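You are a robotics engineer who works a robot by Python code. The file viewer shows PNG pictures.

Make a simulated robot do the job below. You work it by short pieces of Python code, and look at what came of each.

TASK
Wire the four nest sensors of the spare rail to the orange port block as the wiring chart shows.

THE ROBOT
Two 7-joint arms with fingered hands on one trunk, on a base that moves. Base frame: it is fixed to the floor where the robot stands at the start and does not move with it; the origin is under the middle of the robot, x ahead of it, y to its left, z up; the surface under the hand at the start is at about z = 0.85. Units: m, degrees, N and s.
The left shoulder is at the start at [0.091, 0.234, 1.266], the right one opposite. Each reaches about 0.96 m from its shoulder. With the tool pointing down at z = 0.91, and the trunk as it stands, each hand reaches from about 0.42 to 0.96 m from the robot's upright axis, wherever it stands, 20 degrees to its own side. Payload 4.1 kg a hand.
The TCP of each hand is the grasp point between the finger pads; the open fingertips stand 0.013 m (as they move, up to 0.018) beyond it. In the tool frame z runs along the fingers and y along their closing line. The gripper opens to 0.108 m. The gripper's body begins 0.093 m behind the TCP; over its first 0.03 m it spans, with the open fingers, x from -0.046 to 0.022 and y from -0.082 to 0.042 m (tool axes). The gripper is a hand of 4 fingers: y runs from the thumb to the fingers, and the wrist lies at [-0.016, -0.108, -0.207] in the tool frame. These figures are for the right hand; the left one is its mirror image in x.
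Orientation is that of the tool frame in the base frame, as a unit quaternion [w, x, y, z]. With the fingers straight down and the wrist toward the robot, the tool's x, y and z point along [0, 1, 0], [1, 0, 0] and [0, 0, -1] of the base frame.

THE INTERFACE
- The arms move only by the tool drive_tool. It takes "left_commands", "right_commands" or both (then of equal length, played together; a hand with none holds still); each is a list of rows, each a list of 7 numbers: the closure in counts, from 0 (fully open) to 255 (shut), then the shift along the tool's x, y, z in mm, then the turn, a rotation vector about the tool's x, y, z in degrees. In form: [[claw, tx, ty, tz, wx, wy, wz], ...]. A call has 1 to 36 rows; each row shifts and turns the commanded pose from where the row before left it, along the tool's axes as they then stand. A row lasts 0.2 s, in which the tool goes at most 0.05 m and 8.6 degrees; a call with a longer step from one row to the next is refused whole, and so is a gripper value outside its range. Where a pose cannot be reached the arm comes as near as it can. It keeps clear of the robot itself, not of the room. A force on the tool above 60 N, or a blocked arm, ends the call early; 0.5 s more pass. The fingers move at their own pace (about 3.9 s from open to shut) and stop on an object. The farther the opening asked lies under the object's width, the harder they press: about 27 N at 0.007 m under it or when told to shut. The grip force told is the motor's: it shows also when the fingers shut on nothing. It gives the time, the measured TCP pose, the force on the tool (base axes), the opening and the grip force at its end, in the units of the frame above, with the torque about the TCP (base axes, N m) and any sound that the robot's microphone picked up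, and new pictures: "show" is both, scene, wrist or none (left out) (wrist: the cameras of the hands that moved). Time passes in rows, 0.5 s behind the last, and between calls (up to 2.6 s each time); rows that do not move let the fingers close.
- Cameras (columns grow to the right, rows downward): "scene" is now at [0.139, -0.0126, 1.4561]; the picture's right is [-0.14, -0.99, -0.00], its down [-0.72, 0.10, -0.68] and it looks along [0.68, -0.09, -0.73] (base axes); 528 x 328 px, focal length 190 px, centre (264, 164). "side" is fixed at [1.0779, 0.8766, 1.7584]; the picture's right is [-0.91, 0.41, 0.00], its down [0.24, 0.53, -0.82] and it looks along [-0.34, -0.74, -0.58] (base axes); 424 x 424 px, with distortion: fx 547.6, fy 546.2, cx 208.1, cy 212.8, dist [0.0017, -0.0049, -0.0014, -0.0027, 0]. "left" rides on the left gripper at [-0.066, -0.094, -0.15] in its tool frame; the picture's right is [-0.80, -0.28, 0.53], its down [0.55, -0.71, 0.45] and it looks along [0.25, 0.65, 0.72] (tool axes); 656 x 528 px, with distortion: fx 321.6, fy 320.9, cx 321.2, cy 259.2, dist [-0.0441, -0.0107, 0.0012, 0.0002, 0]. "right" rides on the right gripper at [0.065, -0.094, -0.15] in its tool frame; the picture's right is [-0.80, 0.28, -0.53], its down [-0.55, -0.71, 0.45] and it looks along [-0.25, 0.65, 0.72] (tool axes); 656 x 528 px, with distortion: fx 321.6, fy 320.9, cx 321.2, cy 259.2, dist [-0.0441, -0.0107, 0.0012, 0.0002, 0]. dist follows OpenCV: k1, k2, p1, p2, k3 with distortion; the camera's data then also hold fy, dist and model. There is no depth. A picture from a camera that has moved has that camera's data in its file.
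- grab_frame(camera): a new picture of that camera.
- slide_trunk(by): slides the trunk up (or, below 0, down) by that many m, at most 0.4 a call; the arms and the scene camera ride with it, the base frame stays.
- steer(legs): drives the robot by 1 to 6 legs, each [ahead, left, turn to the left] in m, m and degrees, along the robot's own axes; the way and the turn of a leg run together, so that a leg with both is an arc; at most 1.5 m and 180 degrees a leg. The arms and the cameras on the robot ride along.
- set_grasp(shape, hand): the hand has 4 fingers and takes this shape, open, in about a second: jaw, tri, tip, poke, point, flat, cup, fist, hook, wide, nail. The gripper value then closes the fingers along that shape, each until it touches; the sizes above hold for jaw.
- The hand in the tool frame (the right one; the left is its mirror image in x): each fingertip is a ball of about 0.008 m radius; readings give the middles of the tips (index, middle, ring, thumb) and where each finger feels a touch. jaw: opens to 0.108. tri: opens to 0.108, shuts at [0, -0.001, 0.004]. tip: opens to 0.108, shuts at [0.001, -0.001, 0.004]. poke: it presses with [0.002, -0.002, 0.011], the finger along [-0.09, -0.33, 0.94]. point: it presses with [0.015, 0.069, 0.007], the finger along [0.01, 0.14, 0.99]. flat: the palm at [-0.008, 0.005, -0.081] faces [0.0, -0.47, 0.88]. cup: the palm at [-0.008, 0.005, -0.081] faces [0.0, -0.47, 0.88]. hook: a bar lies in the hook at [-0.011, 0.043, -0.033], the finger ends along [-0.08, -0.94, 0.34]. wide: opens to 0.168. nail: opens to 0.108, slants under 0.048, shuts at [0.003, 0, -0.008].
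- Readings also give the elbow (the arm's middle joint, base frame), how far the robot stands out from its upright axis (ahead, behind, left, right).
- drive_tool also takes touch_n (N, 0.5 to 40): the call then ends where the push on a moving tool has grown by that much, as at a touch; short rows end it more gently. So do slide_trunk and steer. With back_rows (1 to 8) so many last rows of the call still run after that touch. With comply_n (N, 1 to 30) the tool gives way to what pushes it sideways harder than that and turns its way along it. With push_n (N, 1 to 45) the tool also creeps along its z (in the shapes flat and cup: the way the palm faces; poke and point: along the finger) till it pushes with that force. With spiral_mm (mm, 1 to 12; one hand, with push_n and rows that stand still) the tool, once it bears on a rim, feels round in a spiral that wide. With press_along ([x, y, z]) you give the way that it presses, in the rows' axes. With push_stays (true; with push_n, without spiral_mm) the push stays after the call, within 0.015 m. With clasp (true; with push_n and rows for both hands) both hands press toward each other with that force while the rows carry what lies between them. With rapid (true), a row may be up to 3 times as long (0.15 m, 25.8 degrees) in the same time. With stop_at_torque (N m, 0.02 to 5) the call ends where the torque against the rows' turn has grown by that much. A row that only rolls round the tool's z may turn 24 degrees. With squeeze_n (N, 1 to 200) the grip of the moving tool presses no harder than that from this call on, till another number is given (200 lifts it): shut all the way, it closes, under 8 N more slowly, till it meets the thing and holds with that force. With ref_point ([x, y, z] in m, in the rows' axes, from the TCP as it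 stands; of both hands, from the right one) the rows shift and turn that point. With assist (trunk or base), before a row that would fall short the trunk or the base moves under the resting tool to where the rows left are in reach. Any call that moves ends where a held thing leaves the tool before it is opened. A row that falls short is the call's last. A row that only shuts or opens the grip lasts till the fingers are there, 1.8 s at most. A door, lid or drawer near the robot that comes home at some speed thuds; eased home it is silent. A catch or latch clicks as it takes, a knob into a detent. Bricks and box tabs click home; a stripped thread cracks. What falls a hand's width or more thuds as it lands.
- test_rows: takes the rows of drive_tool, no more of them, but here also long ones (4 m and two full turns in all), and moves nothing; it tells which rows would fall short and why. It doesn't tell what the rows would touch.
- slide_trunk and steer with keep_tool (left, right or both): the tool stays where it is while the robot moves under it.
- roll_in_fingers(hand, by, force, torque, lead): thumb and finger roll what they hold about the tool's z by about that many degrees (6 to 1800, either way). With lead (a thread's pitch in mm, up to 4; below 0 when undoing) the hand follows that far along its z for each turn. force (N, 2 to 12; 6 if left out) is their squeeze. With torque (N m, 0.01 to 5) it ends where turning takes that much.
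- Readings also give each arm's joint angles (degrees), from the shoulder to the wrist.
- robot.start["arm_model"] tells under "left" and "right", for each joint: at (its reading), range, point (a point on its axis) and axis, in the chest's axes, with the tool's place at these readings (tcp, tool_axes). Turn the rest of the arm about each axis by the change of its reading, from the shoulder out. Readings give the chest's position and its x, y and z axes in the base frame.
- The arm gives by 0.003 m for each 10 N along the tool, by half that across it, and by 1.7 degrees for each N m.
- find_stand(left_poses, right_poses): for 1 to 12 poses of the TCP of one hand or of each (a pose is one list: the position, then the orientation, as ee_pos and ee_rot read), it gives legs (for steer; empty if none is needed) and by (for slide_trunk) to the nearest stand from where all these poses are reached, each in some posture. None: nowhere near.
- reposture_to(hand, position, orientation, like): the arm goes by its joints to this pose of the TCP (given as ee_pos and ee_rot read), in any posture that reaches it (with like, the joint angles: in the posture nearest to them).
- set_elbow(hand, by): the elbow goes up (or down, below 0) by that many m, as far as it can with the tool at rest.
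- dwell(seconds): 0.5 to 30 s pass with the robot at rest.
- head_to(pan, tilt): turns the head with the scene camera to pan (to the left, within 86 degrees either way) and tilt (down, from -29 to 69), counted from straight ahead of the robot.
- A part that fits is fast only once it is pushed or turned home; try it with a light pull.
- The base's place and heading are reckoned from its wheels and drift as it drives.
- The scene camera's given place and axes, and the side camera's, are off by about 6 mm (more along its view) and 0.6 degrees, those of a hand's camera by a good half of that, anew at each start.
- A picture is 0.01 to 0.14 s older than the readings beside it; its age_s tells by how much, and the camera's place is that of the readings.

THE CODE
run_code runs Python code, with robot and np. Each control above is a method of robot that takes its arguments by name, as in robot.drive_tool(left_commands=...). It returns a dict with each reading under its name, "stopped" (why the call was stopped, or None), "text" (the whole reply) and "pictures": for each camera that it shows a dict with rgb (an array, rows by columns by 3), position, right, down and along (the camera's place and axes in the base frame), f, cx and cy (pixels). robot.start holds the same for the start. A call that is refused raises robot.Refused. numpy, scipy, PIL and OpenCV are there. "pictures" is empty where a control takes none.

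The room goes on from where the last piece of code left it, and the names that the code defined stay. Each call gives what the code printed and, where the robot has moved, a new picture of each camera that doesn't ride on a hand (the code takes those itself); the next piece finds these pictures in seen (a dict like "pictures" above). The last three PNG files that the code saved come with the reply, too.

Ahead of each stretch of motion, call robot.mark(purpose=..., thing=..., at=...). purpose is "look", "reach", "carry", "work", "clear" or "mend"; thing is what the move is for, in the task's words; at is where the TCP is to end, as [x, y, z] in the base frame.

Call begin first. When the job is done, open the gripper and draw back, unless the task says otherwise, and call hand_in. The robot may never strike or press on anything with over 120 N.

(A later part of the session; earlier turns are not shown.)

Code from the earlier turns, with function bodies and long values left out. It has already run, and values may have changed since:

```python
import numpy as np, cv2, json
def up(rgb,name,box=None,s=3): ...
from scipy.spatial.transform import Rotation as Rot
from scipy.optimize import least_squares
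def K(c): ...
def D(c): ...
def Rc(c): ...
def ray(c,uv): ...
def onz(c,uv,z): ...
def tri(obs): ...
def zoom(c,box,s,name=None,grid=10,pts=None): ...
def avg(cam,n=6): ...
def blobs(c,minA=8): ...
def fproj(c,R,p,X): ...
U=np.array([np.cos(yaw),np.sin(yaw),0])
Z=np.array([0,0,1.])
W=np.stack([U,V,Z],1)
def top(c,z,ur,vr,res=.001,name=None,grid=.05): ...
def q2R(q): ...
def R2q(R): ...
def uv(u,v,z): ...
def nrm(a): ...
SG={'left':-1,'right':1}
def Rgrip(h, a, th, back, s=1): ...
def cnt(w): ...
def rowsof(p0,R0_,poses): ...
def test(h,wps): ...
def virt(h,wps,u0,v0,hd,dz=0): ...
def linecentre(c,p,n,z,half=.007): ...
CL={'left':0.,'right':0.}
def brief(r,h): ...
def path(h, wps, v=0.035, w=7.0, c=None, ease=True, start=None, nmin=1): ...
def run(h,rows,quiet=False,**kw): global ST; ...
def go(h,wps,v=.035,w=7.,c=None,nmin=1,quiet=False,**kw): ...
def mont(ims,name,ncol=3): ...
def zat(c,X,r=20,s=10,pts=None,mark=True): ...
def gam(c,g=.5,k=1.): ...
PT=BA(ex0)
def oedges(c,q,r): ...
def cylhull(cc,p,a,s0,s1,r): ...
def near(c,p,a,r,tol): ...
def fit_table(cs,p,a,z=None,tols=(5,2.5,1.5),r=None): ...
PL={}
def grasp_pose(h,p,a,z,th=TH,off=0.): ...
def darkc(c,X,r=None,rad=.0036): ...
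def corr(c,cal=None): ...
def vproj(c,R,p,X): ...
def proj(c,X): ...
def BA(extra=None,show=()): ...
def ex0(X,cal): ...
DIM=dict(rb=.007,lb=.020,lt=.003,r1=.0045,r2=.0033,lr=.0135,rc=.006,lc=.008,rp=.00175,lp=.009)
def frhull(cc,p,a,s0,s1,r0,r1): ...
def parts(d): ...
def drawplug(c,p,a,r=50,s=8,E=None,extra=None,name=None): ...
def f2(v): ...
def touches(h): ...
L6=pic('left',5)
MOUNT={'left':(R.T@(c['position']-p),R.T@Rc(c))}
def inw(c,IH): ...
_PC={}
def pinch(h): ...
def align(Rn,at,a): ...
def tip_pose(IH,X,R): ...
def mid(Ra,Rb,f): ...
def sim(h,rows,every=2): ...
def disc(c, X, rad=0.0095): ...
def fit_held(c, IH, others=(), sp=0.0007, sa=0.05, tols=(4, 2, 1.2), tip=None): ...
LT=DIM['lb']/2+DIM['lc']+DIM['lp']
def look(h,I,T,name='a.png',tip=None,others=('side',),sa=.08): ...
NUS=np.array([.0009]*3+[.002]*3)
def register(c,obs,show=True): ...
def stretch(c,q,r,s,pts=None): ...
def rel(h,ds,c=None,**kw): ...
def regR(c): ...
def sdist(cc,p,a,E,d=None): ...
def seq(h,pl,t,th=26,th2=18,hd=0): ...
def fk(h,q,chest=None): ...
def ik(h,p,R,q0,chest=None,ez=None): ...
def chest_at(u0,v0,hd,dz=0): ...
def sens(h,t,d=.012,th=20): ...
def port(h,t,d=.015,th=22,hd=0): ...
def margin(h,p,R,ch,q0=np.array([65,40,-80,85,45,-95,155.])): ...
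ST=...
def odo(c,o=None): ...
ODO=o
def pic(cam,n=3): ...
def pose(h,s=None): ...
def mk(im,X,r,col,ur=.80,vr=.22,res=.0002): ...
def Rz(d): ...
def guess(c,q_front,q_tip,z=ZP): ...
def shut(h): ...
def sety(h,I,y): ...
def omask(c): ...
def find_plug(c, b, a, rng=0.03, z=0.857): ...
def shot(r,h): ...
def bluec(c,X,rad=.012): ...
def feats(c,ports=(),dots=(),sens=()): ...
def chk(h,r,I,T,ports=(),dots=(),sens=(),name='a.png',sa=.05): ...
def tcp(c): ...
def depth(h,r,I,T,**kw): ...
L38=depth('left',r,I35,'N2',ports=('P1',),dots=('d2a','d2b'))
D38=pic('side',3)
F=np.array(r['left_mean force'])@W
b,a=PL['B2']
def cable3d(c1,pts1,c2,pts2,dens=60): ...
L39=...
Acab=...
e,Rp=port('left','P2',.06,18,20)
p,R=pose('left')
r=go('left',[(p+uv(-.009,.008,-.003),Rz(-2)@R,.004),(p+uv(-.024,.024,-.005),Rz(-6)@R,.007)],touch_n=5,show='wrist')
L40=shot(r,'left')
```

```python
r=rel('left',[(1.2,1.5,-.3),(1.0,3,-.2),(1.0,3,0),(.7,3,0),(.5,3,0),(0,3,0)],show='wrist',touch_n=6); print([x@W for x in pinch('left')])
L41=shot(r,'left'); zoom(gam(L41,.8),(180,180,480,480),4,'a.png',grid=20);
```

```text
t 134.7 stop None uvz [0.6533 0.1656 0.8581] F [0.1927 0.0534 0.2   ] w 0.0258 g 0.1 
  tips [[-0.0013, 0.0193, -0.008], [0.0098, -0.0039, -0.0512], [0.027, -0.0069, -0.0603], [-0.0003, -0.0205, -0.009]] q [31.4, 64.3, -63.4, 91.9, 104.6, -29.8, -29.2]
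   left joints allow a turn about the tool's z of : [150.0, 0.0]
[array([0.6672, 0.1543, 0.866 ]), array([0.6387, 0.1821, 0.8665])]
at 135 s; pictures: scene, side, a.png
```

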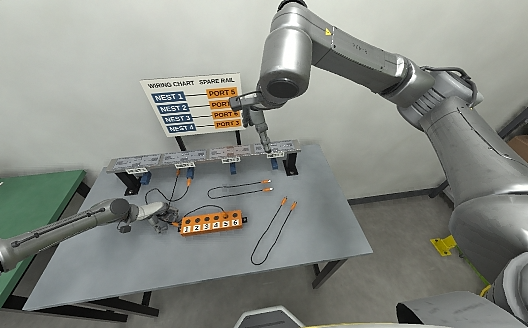

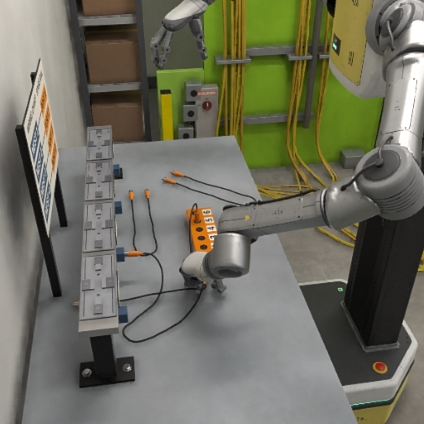

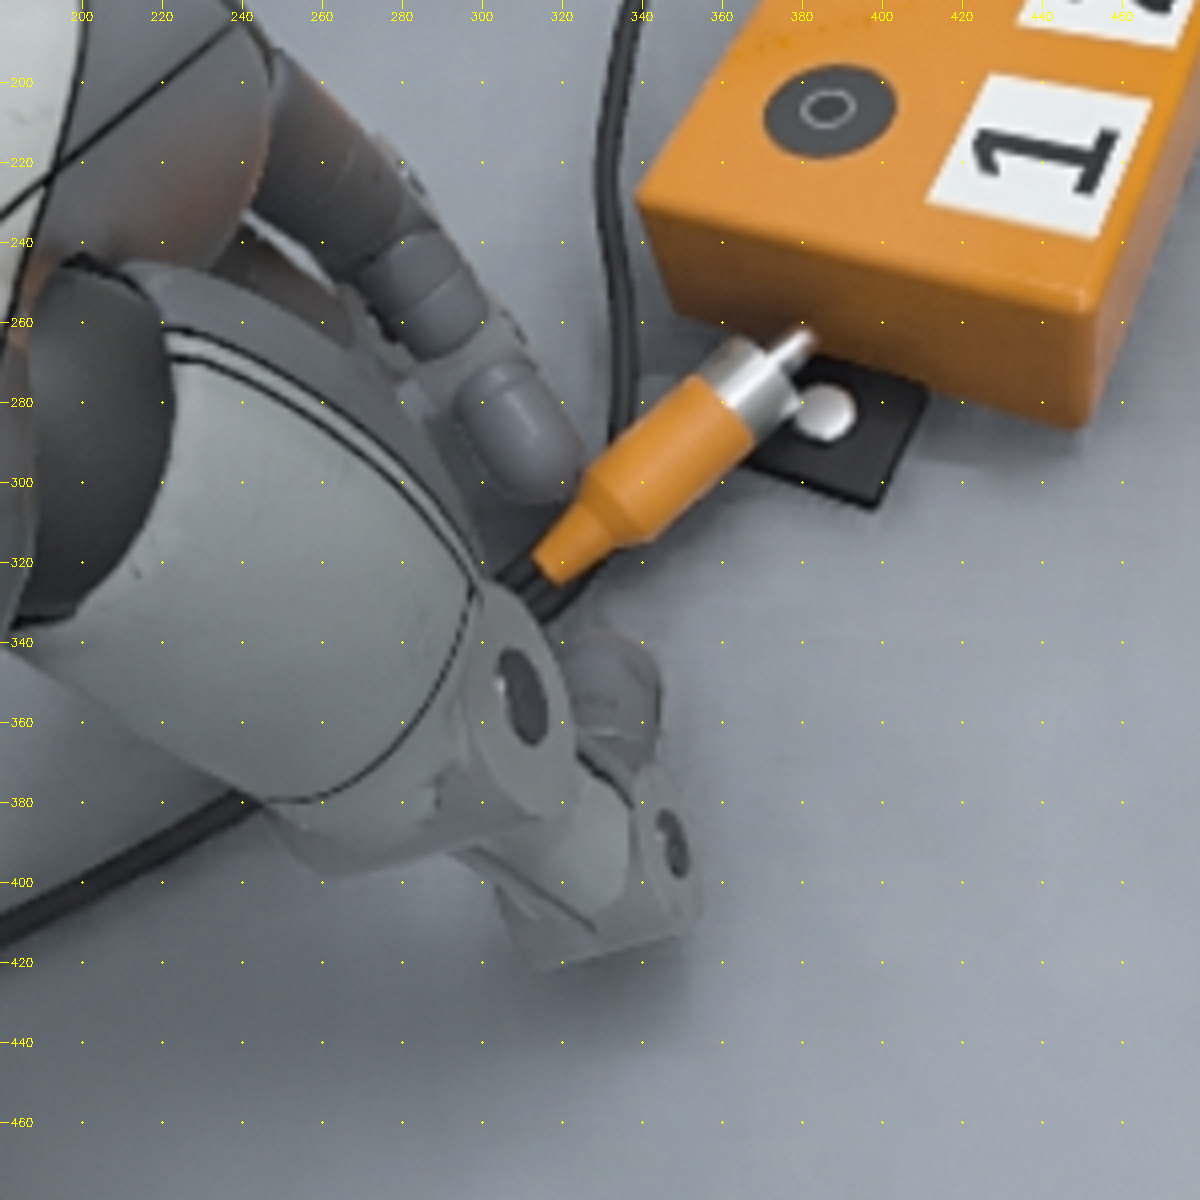

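```python
L42=pic('left',4); L42['nus']=1.5; register(L42,feats(L42,('P1','P2','P3','P4'))); D42=pic('side',4); R42=pic('right',4); register(R42,feats(R42,('P3','P4','P6'),('d2a','d2b','d3a','d3b')))
def fit_free(cs,p,a,tols=(4,2,1.2),tip=None):
    for tol in tols:
        views=[(corr(k),near(k,p,a,k['f']*.03/((p-k['position'])@k['along'])+5,tol)) for k in cs]
        b_=nrm(np.cross(a,Z+.01*U)); e=np.cross(a,b_); a1=a
        def f(v):
            aa=nrm(a1+30*(v[3]*b_+v[4]*e)); r=[sdist(k,v[:3],aa,E) for k,E in views]
            if tip is not None: r.append(np.tile(proj(views[0][0],v[:3]+LT*aa)[0]-tip,10))
            return np.concatenate(r)
        s=least_squares(f,list(p)+[0,0],x_scale=.001,loss='soft_l1',f_scale=.3); p=s.x[:3]; a=nrm(a1+30*(s.x[3]*b_+s.x[4]*e))
    return p,a
b,a=fit_free([L42],*guess(L42,(361.5,281),(382.5,262.5),.864),tip=(382.5,262.5)); print(b@W,a@W)
mont([drawplug(gam(L42,.8),b,a,70,5),drawplug(gam(R42,.8),b,a,35,10),drawplug(gam(D42,.8),b,a,25,14)],'a.png',2)
```

```text
reg left [0.5 0.2 0.9] [ 0.08 -0.02 -0.04] [[0.0, 0.0], [-0.0, 0.0], [-0.0, -0.1], [0.0, -0.0]]
reg right [ 0.1 -0.2 -0.8] [-0.08  0.01 -0.05] [[0.0, -0.1], [0.0, -0.0], [0.0, 0.0], [0.1, 0.2], [-0.2, 0.2], [0.1, 0.7], [-0.4, -0.6]]
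[0.6528 0.1397 0.8589] [-0.3777 -0.9258 -0.0122]
at 135 s; pictures: a.png
```

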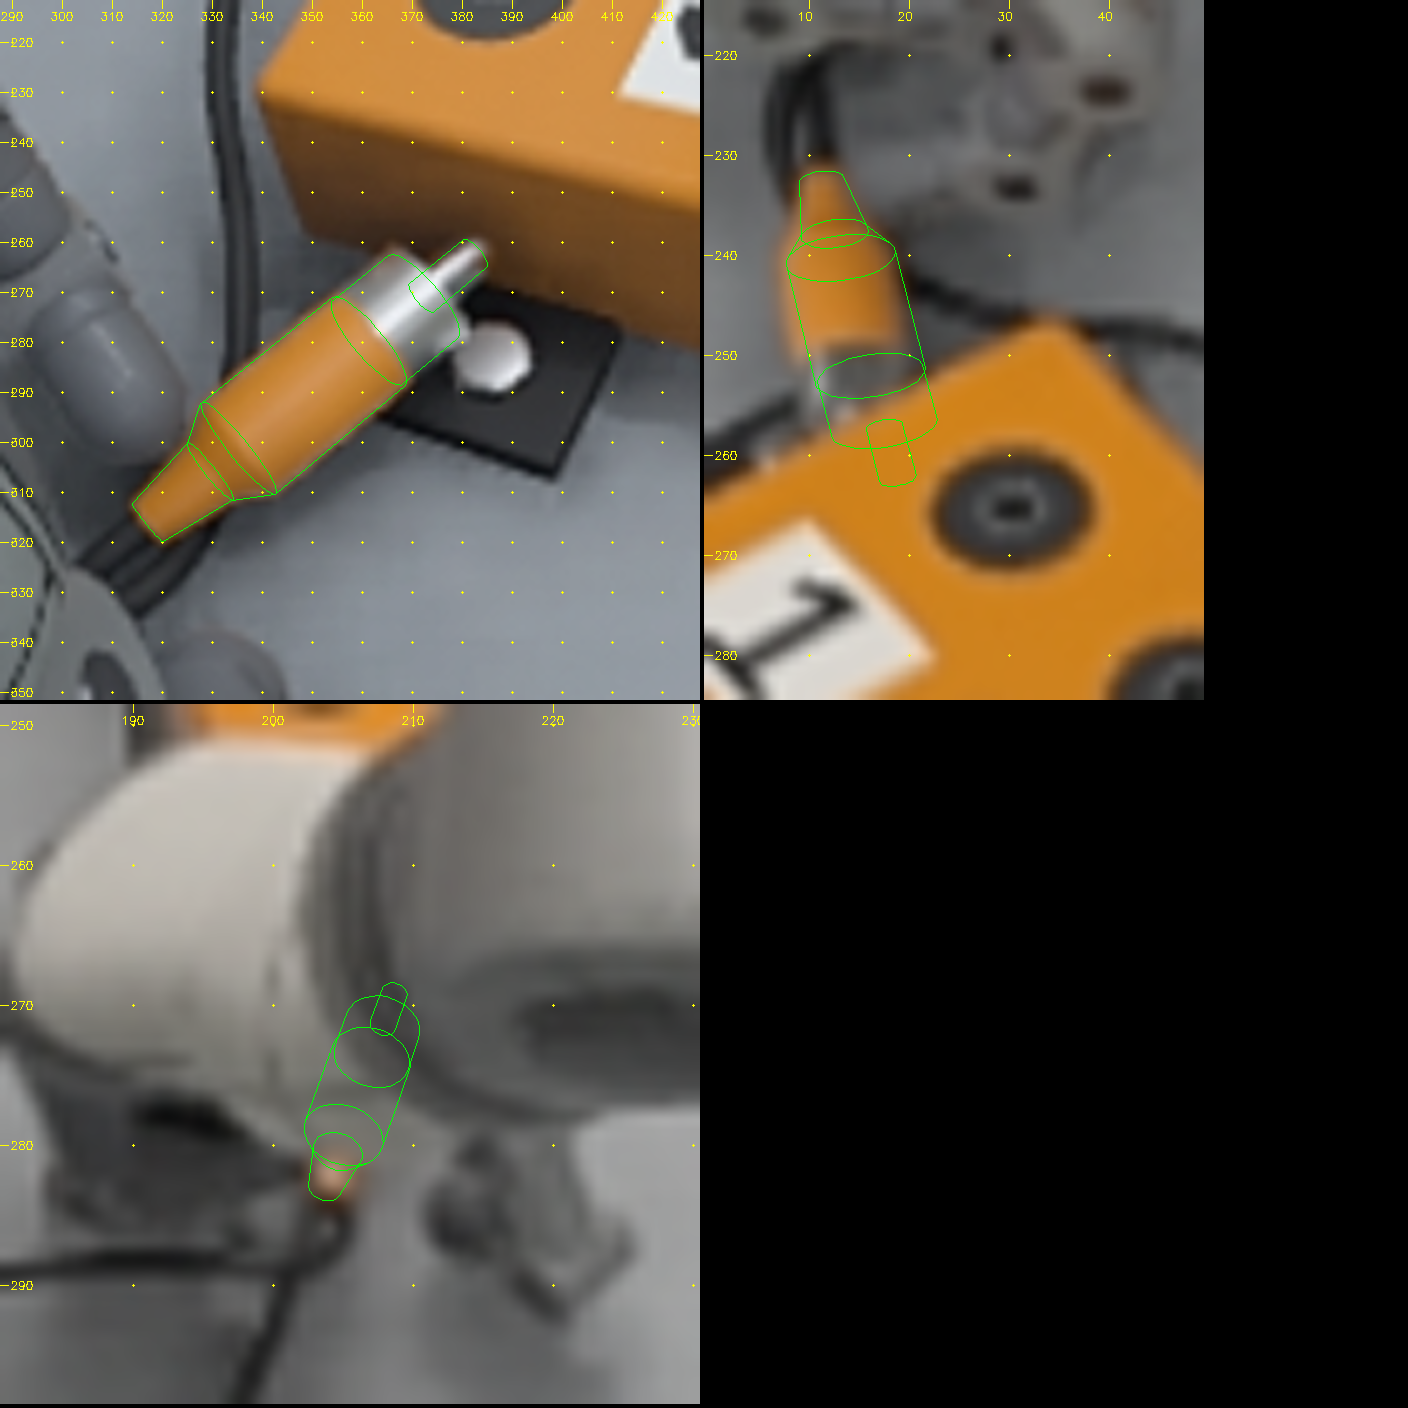

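```python
Xr,e1=tri([(corr(L42),(316.8,321)),(corr(R42),(11.3,232.3))]); Xf,e2=tri([(corr(L42),(361.3,280)),(corr(R42),(14.3,250.7))]); print(Xr@W,Xf@W,e1,e2,np.linalg.norm(Xf-Xr))
a=nrm(Xf-Xr); b,a=fit_free([L42,R42],Xf-a*DIM['lb']/2,a,tols=(2,1.5,1),tip=(382.5,262.5)); print(b@W,a@W)
print(cable3d(L42,[(335,286),(335.5,275),(334.5,255),(332,235),(331.5,215)],R42,[(20,243.2),(25,245),(30,246.3),(37,247.3),(42,247.8),(50,249.7),(58,253.5),(66,259)]))
p,R=tcp(L42); print([(p+R@np.array(t))@W for t in ((-.0015,.0225,-.0072),(-.0003,-.0187,-.008))])
mont([drawplug(gam(L42,.8),b,a,70,5),drawplug(gam(R42,.8),b,a,60,8)],'a.png',2)
```

```text
[0.6625 0.1643 0.8561] [0.6474 0.1317 0.8619] [array([-0.7, -0.1]), array([-0.2,  0.2])] [array([-0.3, -0.1]), array([-0.1,  0.1])] 0.03633397241736896
[0.6521 0.1404 0.8603] [-0.383  -0.9238  0.0003]
[[0.6649 0.1374 0.8538]
 [0.6664 0.1319 0.8578]
 [0.6713 0.1214 0.8638]
 [0.6782 0.1102 0.869 ]
 [0.683  0.0988 0.8751]]
[array([0.6699, 0.1519, 0.8664]), array([0.6405, 0.1807, 0.8666])]
at 135 s; pictures: a.png
```

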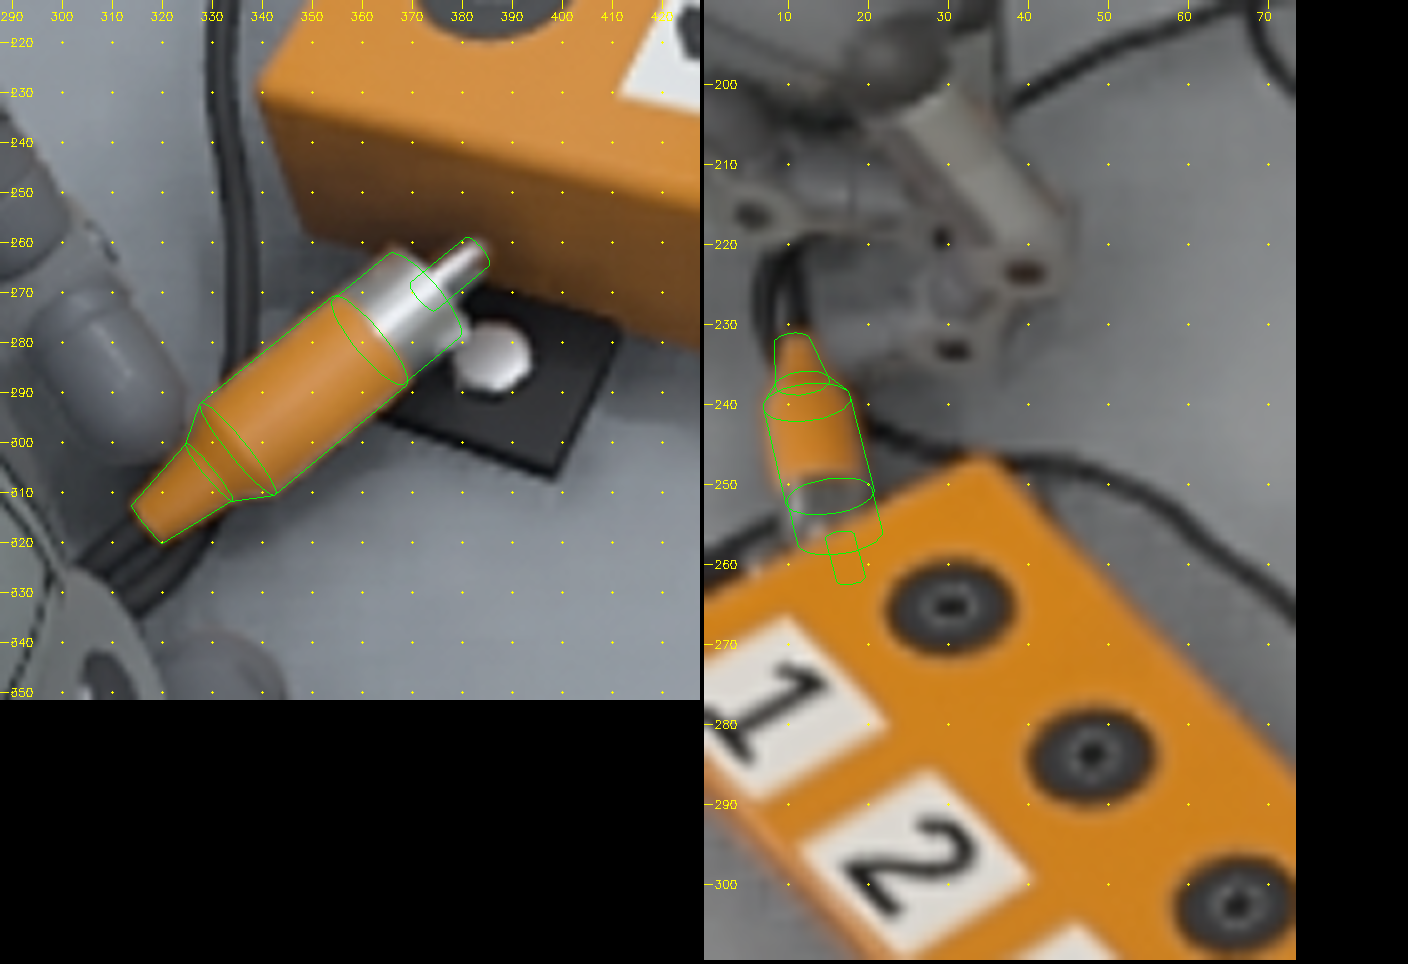

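```python
TH=20; PIN={'left':np.array([-.0012,.0017,-.0075]),'right':np.array([.0012,.0017,-.0075])}
a=nrm(a*[1,1,0]); y=np.cross(Z,a); Rg=Rgrip('left',a,TH,Z-np.tan(np.radians(7))*y); print(Rg[:,1]@W)
ctr=b*[1,1,0]+.8615*Z-.003*a; g=ctr-Rg@PIN['left']
_PC[('left',ST['t'],tuple(ODO))]=tcp(L42); p,R=pose('left')
robot.mark(purpose='reach',thing='other plug of the second cable',at=g.tolist())
rows=path('left',[((p+g)/2+.002*Z+.002*y,mid(R,Rg,.5)),(g+.004*Z,Rg),(g,Rg,.0015)],v=.007,w=5,c=cnt(.023))
print(robot.test_rows(left_commands=rows)['text'].split('\n')[0])
r=run('left',rows,touch_n=3,show='wrist'); L43=shot(r,'left'); L43['nus']=1.5; register(L43,feats(L43,('P1','P2','P3','P4')))
b,a=fit_free([L43],b,a); p,R=tcp(L43); print(b@W,a@W,R.T@(b-p),(p+R@PIN['left'])@W)
drawplug(gam(L43,.8),b,a,70,7,name='a.png');
```

```text
[ 0.9169 -0.3801  0.1219]
every row is in reach
t 137.3 stop None uvz [0.6521 0.1406 0.8524] F [0.2357 0.2728 1.    ] w 0.0233 g 0.1 
  tips [[-0.0013, 0.0193, -0.008], [0.0098, -0.0039, -0.0512], [0.0271, -0.0068, -0.06], [0.0004, -0.0197, -0.009]] q [17.0, 62.1, -57.6, 99.5, 59.1, -12.7, 19.9]
   left joints allow a turn about the tool's z of : [0.0, -130.0]
reg left [-0.8  0.2 -0.3] [-0.01  0.03 -0.03] [[0.0, 0.1], [-0.0, 0.0], [0.0, -0.1], [-0.0, -0.0]]
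[0.6535 0.1395 0.8587] [-0.4438 -0.8908  0.0981] [-0.0035  0.0035 -0.0036] [0.6529 0.1436 0.8612]
at 138 s; pictures: scene, side, a.png
```

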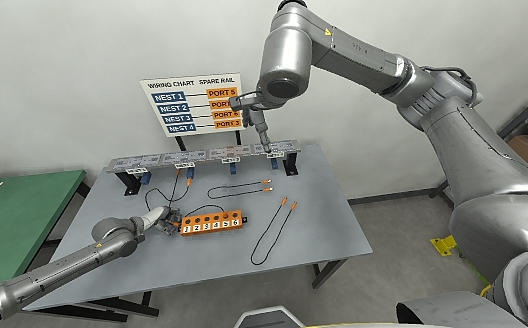

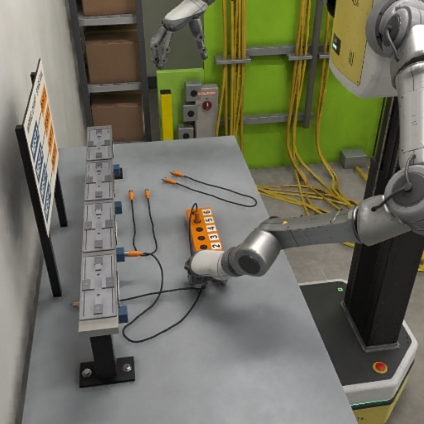

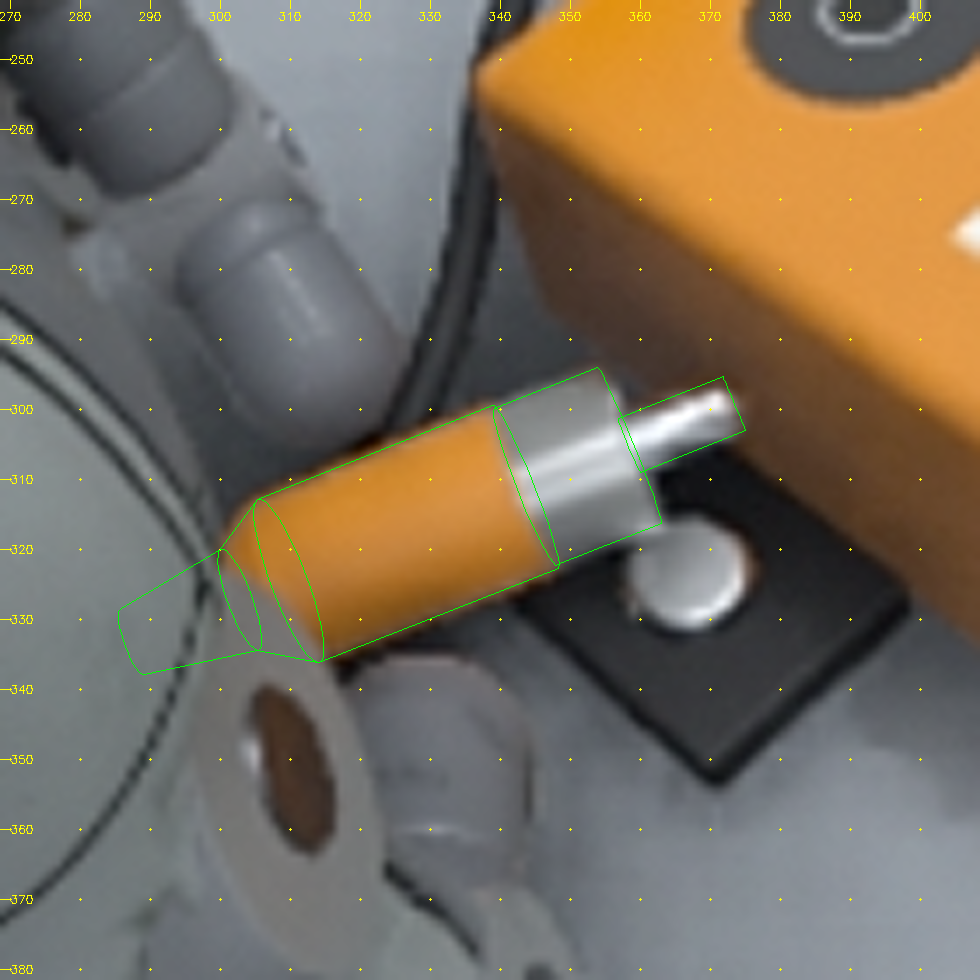

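```python
p,R=pose('left'); c0=p+R@PIN['left']; R2=Rot.from_rotvec(-R[:,1]*np.radians(4)).as_matrix()@R; print(np.degrees(np.arcsin((R.T@a)[2])),np.degrees(np.arcsin((R2.T@a)[2])))
dn=(R.T@-Z).tolist()
rows=rowsof(p,R,[(c0-R2@PIN['left']+.001*a,R2,CL['left'])]*2)
r=run('left',rows,push_n=2.5,press_along=dn)
def grip(h,push=3):
    dn=(pose(h)[1].T@-Z).tolist()
    r=run(h,[[255,0,0,0,0,0,0]]*3,push_n=push,press_along=dn,squeeze_n=5,show='wrist'); c1=shot(r,h)
    r=run(h,[[255,0,0,0,0,0,0]]*3,push_n=push,press_along=dn,squeeze_n=12,show='wrist'); c2=shot(r,h)
    bx=(285,265,380,365) if h=='left' else (262,265,357,365)
    mont([zoom(gam(L6,.7),(285,265,380,365),4.7,grid=10)]+[zoom(gam(c,.7),bx,4.7,grid=10) for c in (c1,c2)],'a.png',3); return c2
L44=grip('left',2.5)
```

```text
14.089463075231022 18.0832727615335
t 140.5 stop None uvz [0.6509 0.1409 0.8532] F [0.6479 0.2832 2.    ] w 0.0235 g 0.1 
  tips [[-0.0013, 0.0193, -0.008], [0.0098, -0.0039, -0.0512], [0.0271, -0.0068, -0.06], [-0.0015, -0.0194, -0.0102]] q [26.4, 65.4, -70.4, 98.1, 76.3, -5.0, 11.6]
   left_touch : [None, None, None, [0.0059, -0.0219, -0.0034]]
   left joints allow a turn about the tool's z of : [0.0, 0.0]
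t 143.3 stop None uvz [0.6511 0.1404 0.8515] F [-0.1231  0.0697  2.7   ] w 0.0096 g 4.7 
  tips [[-0.0027, 0.0121, -0.0073], [0.0086, -0.0029, -0.0608], [0.0263, -0.0051, -0.0692], [-0.0011, -0.0133, -0.009]] q [26.8, 65.5, -70.9, 98.0, 76.8, -4.8, 11.3]
   left_mean force : [-0.1, 0.32, 1.81]
   left_touch : [[-0.0018, 0.0072, -0.0087], None, None, [0.0001, -0.0105, -0.0066]]
   right_mean force : [0.24, 0.37, -0.07]
   left joints allow a turn about the tool's z of : [0.0, 0.0]
t 144.9 stop None uvz [0.6514 0.1407 0.851 ] F [-0.5619  0.1556  2.3   ] w 0.0098 g 11.9 
  tips [[-0.0024, 0.0121, -0.0078], [0.0091, -0.0023, -0.0625], [0.0274, -0.0036, -0.0699], [-0.0024, -0.0122, -0.0102]] q [27.0, 65.5, -71.2, 97.9, 77.2, -4.6, 11.0]
   left_mean force : [-0.55, 0.46, 2.34]
   left_touch : [[-0.0017, 0.0073, -0.0092], None, None, [-0.0024, -0.0074, -0.0089]]
   right_mean force : [0.36, 0.09, 0.28]
   left joints allow a turn about the tool's z of : [0.0, 0.0]
at 145 s; pictures: scene, side, a.png
```

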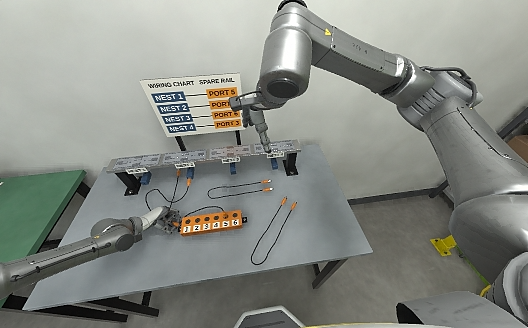

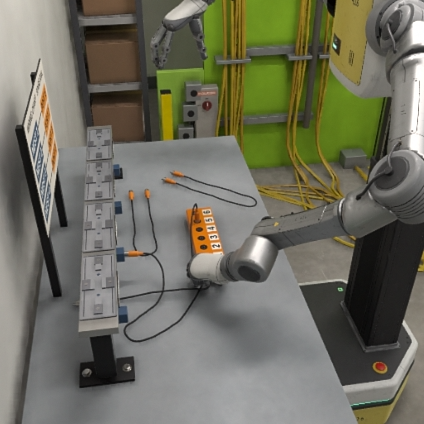

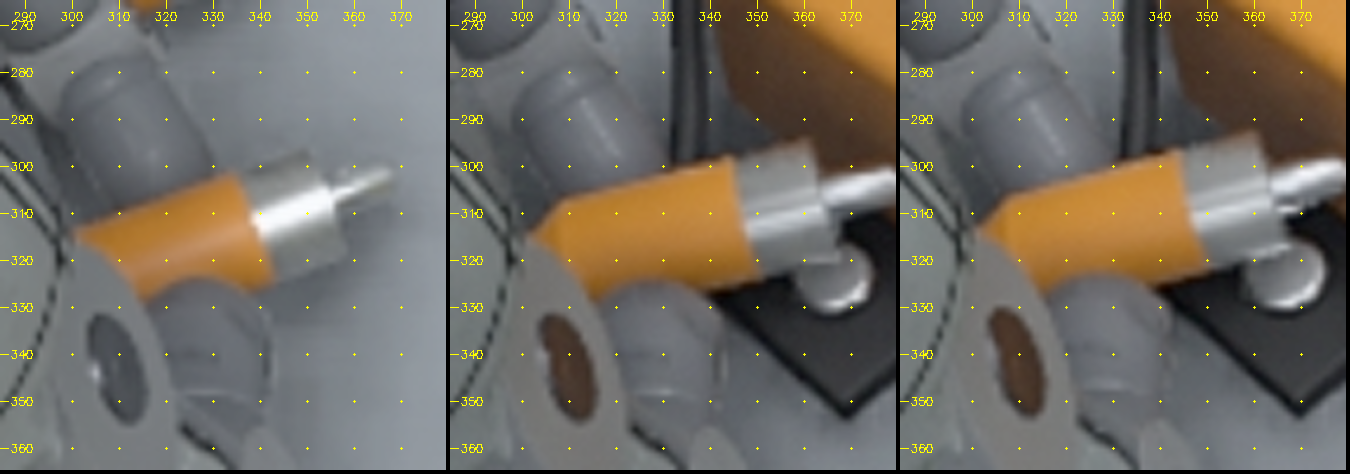

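```python
def fit_hand(c,h,a0,y=.0017,tip=None,sa=.1,x0=-.002):
    I=fit_held(c,(np.array([x0*-SG[h],y,-.0075]),nrm(a0)),sa=sa,tols=(8,5,3,1.5),tip=tip); return fit_held(c,sety(h,I,y),sa=sa,tip=tip)
I44=fit_hand(L44,'left',[-.95,-.12,.3],x0=-.006); print(I44)
p,R=pose('left'); hdv=uv(np.cos(np.radians(20)),np.sin(np.radians(20)),0)
Rp=align(Rgrip('left',-Z,18,-hdv),I44[1],-Z); e,_=tip_pose(I44,PT['P2']+.03*Z,Rp)
robot.mark(purpose='carry',thing='other plug of the second cable to port 2',at=e.tolist())
w1=[(p+uv(0,.003,.02),R,.008),(p+uv(-.004,0,.05),mid(R,Rp,.12),.015)]
print(robot.test_rows(left_commands=path('left',w1+[(e,Rp)],v=.02))['text'].split('\n')[0])
r=go('left',w1,show='wrist',squeeze_n=15); L45=shot(r,'left'); I45=fit_hand(L45,'left',I44[1],x0=-.006); print(I45)
mont([drawplug(gam(L44,.7),*inw(L44,I44),50,6),drawplug(gam(L45,.7),*inw(L45,I45),50,6)],'a.png',3); zoom(L45,(0,0,656,528),2,'b.png',grid=50);
```

```text
(array([-0.0076,  0.0017, -0.0082]), array([-0.9448, -0.1469,  0.2928]))
every row is in reach
t 147.7 stop None uvz [0.6479 0.1398 0.9026] F [-0.2624 -0.1765 -0.3   ] w 0.0086 g 14.9 
  tips [[-0.0049, 0.0123, -0.0084], [0.0091, -0.0023, -0.0625], [0.0274, -0.0036, -0.0699], [-0.0025, -0.0117, -0.0086]] q [10.0, 63.8, -48.2, 108.3, 44.9, -17.7, 23.9]
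   left_touch : [[-0.0031, 0.0072, -0.0093], None, None, [-0.003, -0.0063, -0.0093]]
   left joints allow a turn about the tool's z of : [10.0, -140.0]
(array([-0.0082,  0.0018, -0.0085]), array([-0.9491, -0.1752,  0.2618]))
at 148 s; pictures: scene, side, a.png, b.png
```

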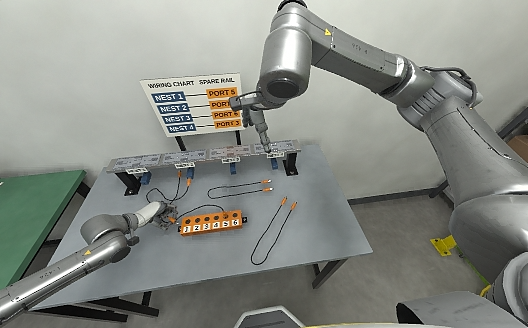

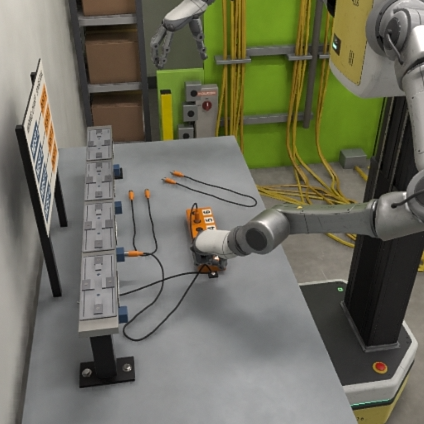

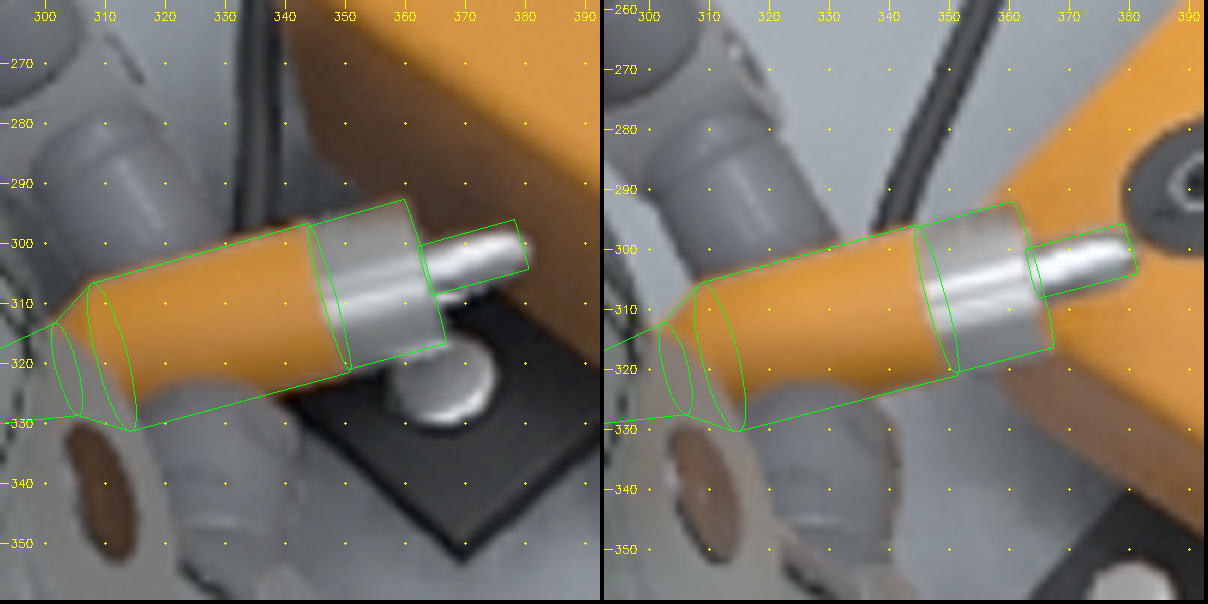

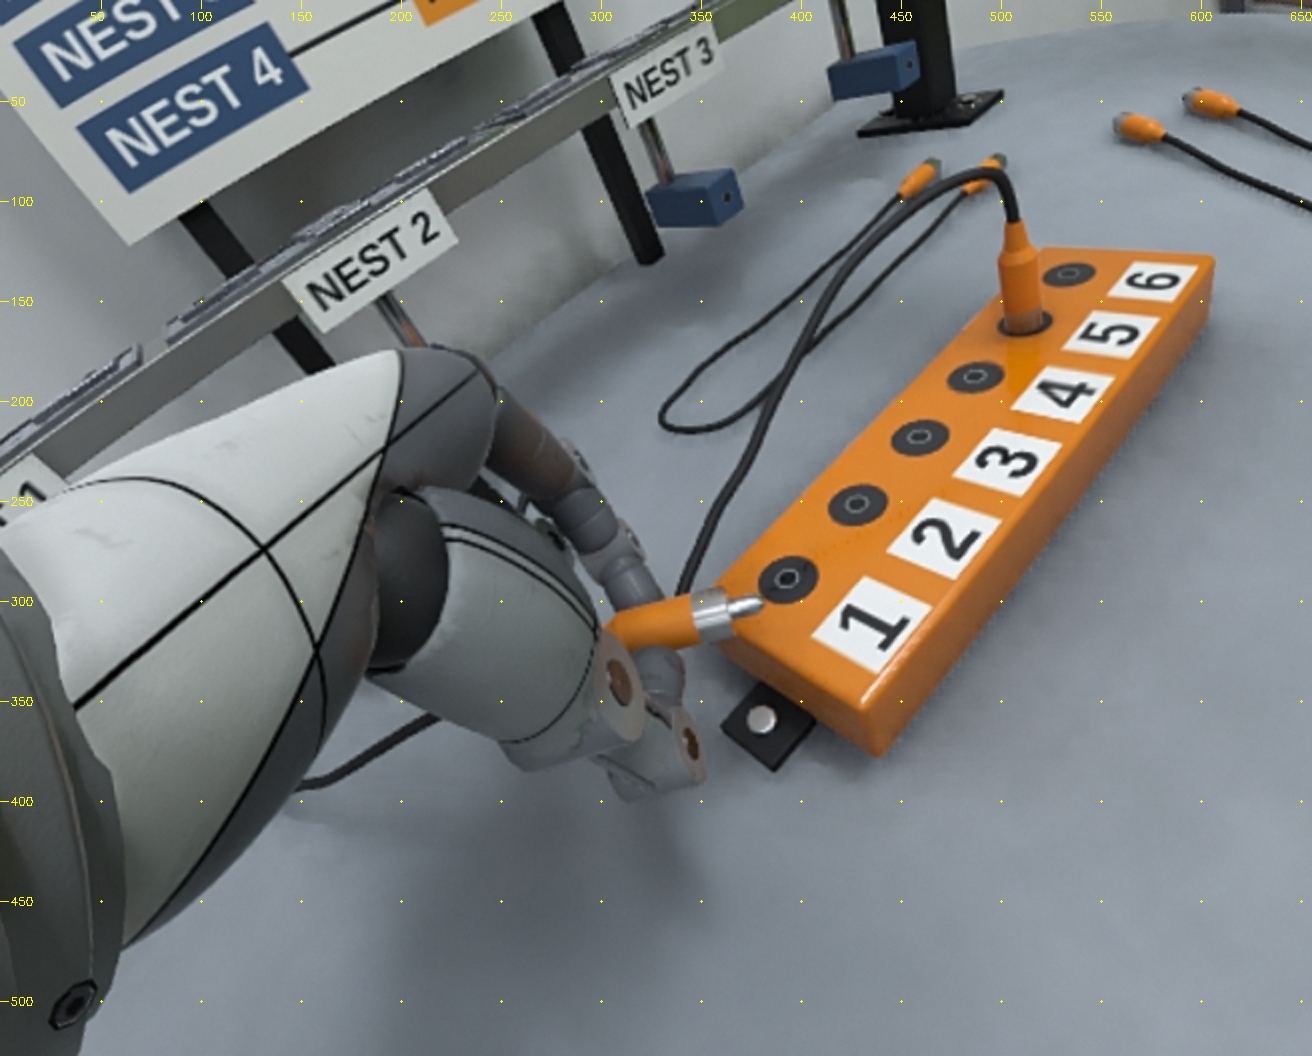

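```python
L45['nus']=1.5; register(L45,feats(L45,('P2','P3','P4','P6'),(),('N3',))); _PC[('left',ST['t'],tuple(ODO))]=tcp(L45)
p,R=pose('left'); Rp=align(Rgrip('left',-Z,18,-hdv),I45[1],-Z); e,_=tip_pose(I45,PT['P2']+.016*Z,Rp)
print('camera when seated',(e-.025*Z+Rp@MOUNT['left'][0])@W)
rows=path('left',[(uv(.645,.095,.935),mid(R,Rp,.45)),(e+.012*Z,Rp),(e,Rp,.008)],v=.02,w=7); sim('left',rows,3)
if robot.test_rows(left_commands=rows)['text'].startswith('every'):
    r=run('left',rows,show='wrist')
    L46,I46,off=chk('left',r,I45,'P2',('P1','P3','P4'),sa=.1)
    zoom(L46,(0,0,656,528),2,'b.png',grid=50)
```

```text
reg left [-0.9 -0.5  1.3] [-0.   -0.01 -0.06] [[-0.1, -0.0], [0.1, -0.1], [0.1, -0.0], [0.1, 0.1], [-0.2, 0.1]]
camera when seated [0.4728 0.0837 0.8678]
0 tcp [0.647 0.137 0.905] cam [0.52  0.162 1.042] wrist [0.541 0.253 1.079]
3 tcp [0.646 0.114 0.921] cam [0.489 0.122 1.026] wrist [0.505 0.201 1.087]
6 tcp [0.646 0.093 0.935] cam [0.468 0.094 0.999] wrist [0.471 0.156 1.078]
9 tcp [0.65  0.077 0.939] cam [0.462 0.083 0.957] wrist [0.448 0.126 1.046]
12 tcp [0.654 0.062 0.943] cam [0.469 0.082 0.916] wrist [0.434 0.107 1.007]
15 tcp [0.655 0.057 0.932] cam [0.473 0.084 0.893] wrist [0.431 0.103 0.982]
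every row is in reach
t 152.2 stop None uvz [0.6554 0.0563 0.9312] F [-0.2624 -0.1765 -0.4   ] w 0.0085 g 15.7 
  tips [[-0.0049, 0.0123, -0.0084], [0.0091, -0.0023, -0.0625], [0.0274, -0.0036, -0.0699], [-0.0025, -0.0117, -0.0086]] q [-17.5, 10.0, -15.0, 96.9, -47.6, 10.5, -20.2]
   left_touch : [[-0.0026, 0.0069, -0.0094], None, None, [-0.0031, -0.0062, -0.0103]]
   left joints allow a turn about the tool's z of : [200.0, -30.0]
reg left [11.7 -6.8 -1.1] [-0.05  0.05 -0.13] [[0.3, -1.5], [-0.2, 1.3]]
(array([-0.0084,  0.0018, -0.0083]), array([-0.9513, -0.1912,  0.2419])) tip [12.4 -6.2 14.5] axis [-0.025   0.0003 -0.9997]
at 152 s; pictures: scene, side, a.png, b.png
```

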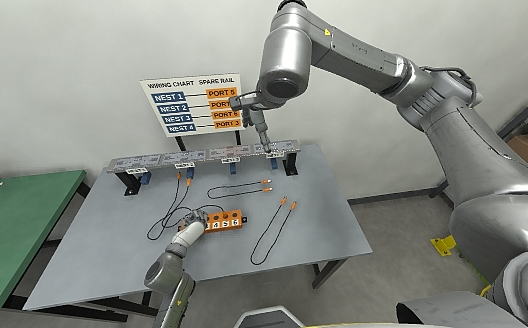

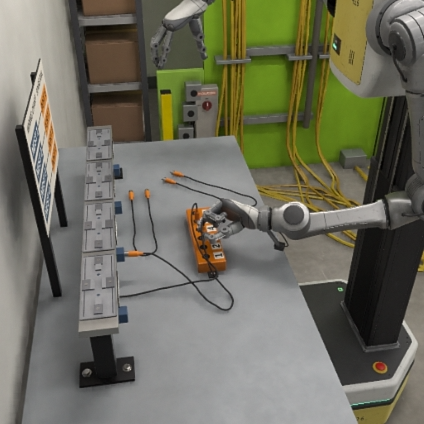

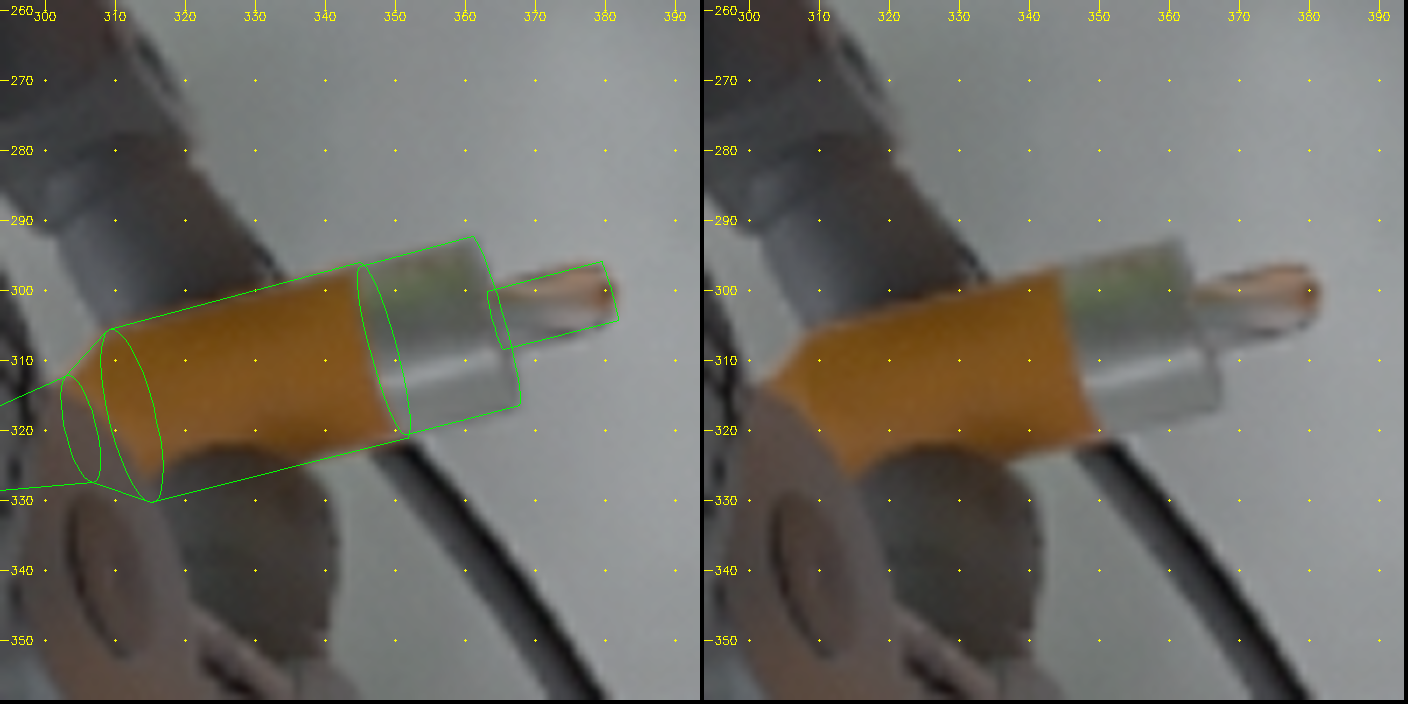

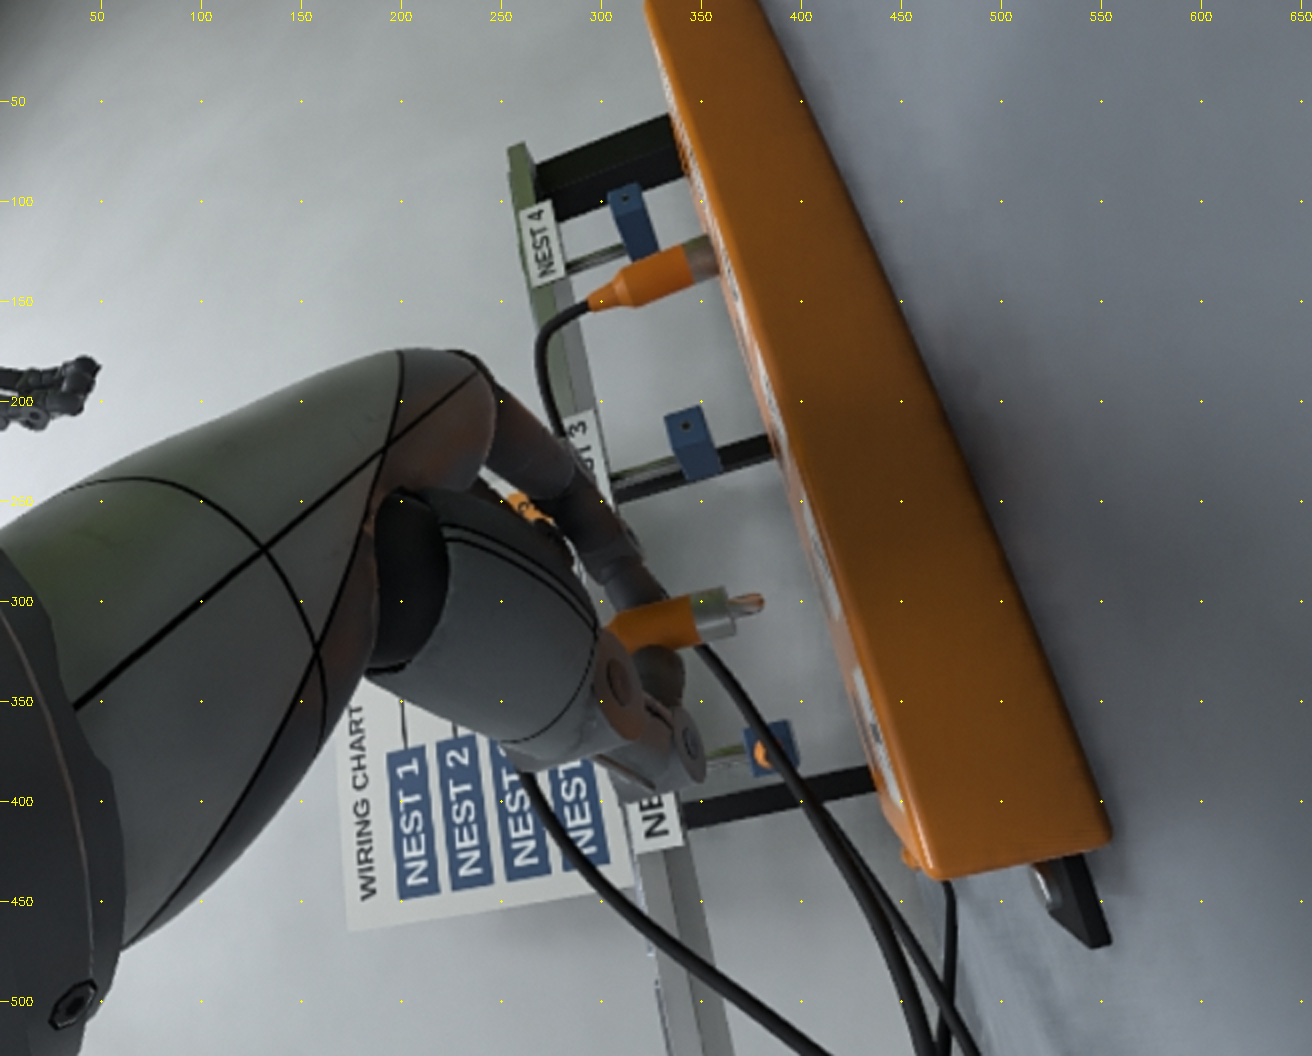

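```python
def register2(c,obs,plugs=()):
    # points plus the outlines of seated plugs
    c['nu']=np.zeros(6); R=Rc(c)
    for tol in (5,2.5,1.2):
        Es=[near(c,p,a,c['f']*.03/((p-c['position'])@c['along'])+5,tol) for p,a in plugs]
        def f(n):
            k=corr(dict(c,nu=n)); r=[n/NUS/c.get('nus',1)]+[(proj(k,X)[0]-q)/s for X,q,s in obs]
            return np.concatenate(r+[sdist(k,p,a,E)*.8 for (p,a),E in zip(plugs,Es)])
        c['nu']=least_squares(f,c['nu'],x_scale=.001,loss='soft_l1',f_scale=1).x
    print('reg2',np.round((R@c['nu'][:3])@W*1e3,1),np.round(np.degrees(c['nu'][3:]),2),[np.round(proj(corr(c),X)[0]-q,1).tolist() for X,q,s in obs])
def seated(n): a=U if n[0]=='N' else -Z; return PT[n]-a*(DIM['lb']/2+DIM['lc']-.0005),a
L47=pic('left',6); L47['nus']=1.5; register2(L47,feats(L47,sens=('N3','N4')),[seated('P5')])
I47=fit_held(L47,I45,sa=.15,tip=(381,300)); pp=inw(L47,I47); print(I47,(pp[0]+LT*pp[1]-PT['P2'])@W*1e3,pp[1]@W)
R47=pic('right',5); register(R47,feats(R47,('P4','P6'),('d2a','d2b','d3a','d3b'))); D47=pic('side',5)
mont([drawplug(gam(L47,.7),*seated('P5'),50,6),drawplug(gam(R47,.8),*pp,22,14,extra=[PT['P2']]),drawplug(gam(D47,.8),*pp,22,14,extra=[PT['P2']]),zat(gam(R47,.8),pp[0],22,14,mark=False)],'a.png',2)
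```

```text
reg2 [-3.5 -2.1 -1.3] [-0.37 -0.32  0.87] [[0.9, 0.4], [-1.1, 0.1]]
(array([-0.0085,  0.0017, -0.0083]), array([-0.9526, -0.2   ,  0.2293])) [-3.1392 -0.3534 16.0295] [-0.0268  0.0174 -0.9995]
reg right [-0.  -0.  -0.5] [-0.1  -0.01  0.08] [[-0.0, -0.1], [-0.1, -0.1], [-0.2, 0.2], [0.1, 0.3], [0.2, -0.1], [0.1, 0.5]]
at 152 s; pictures: a.png
```

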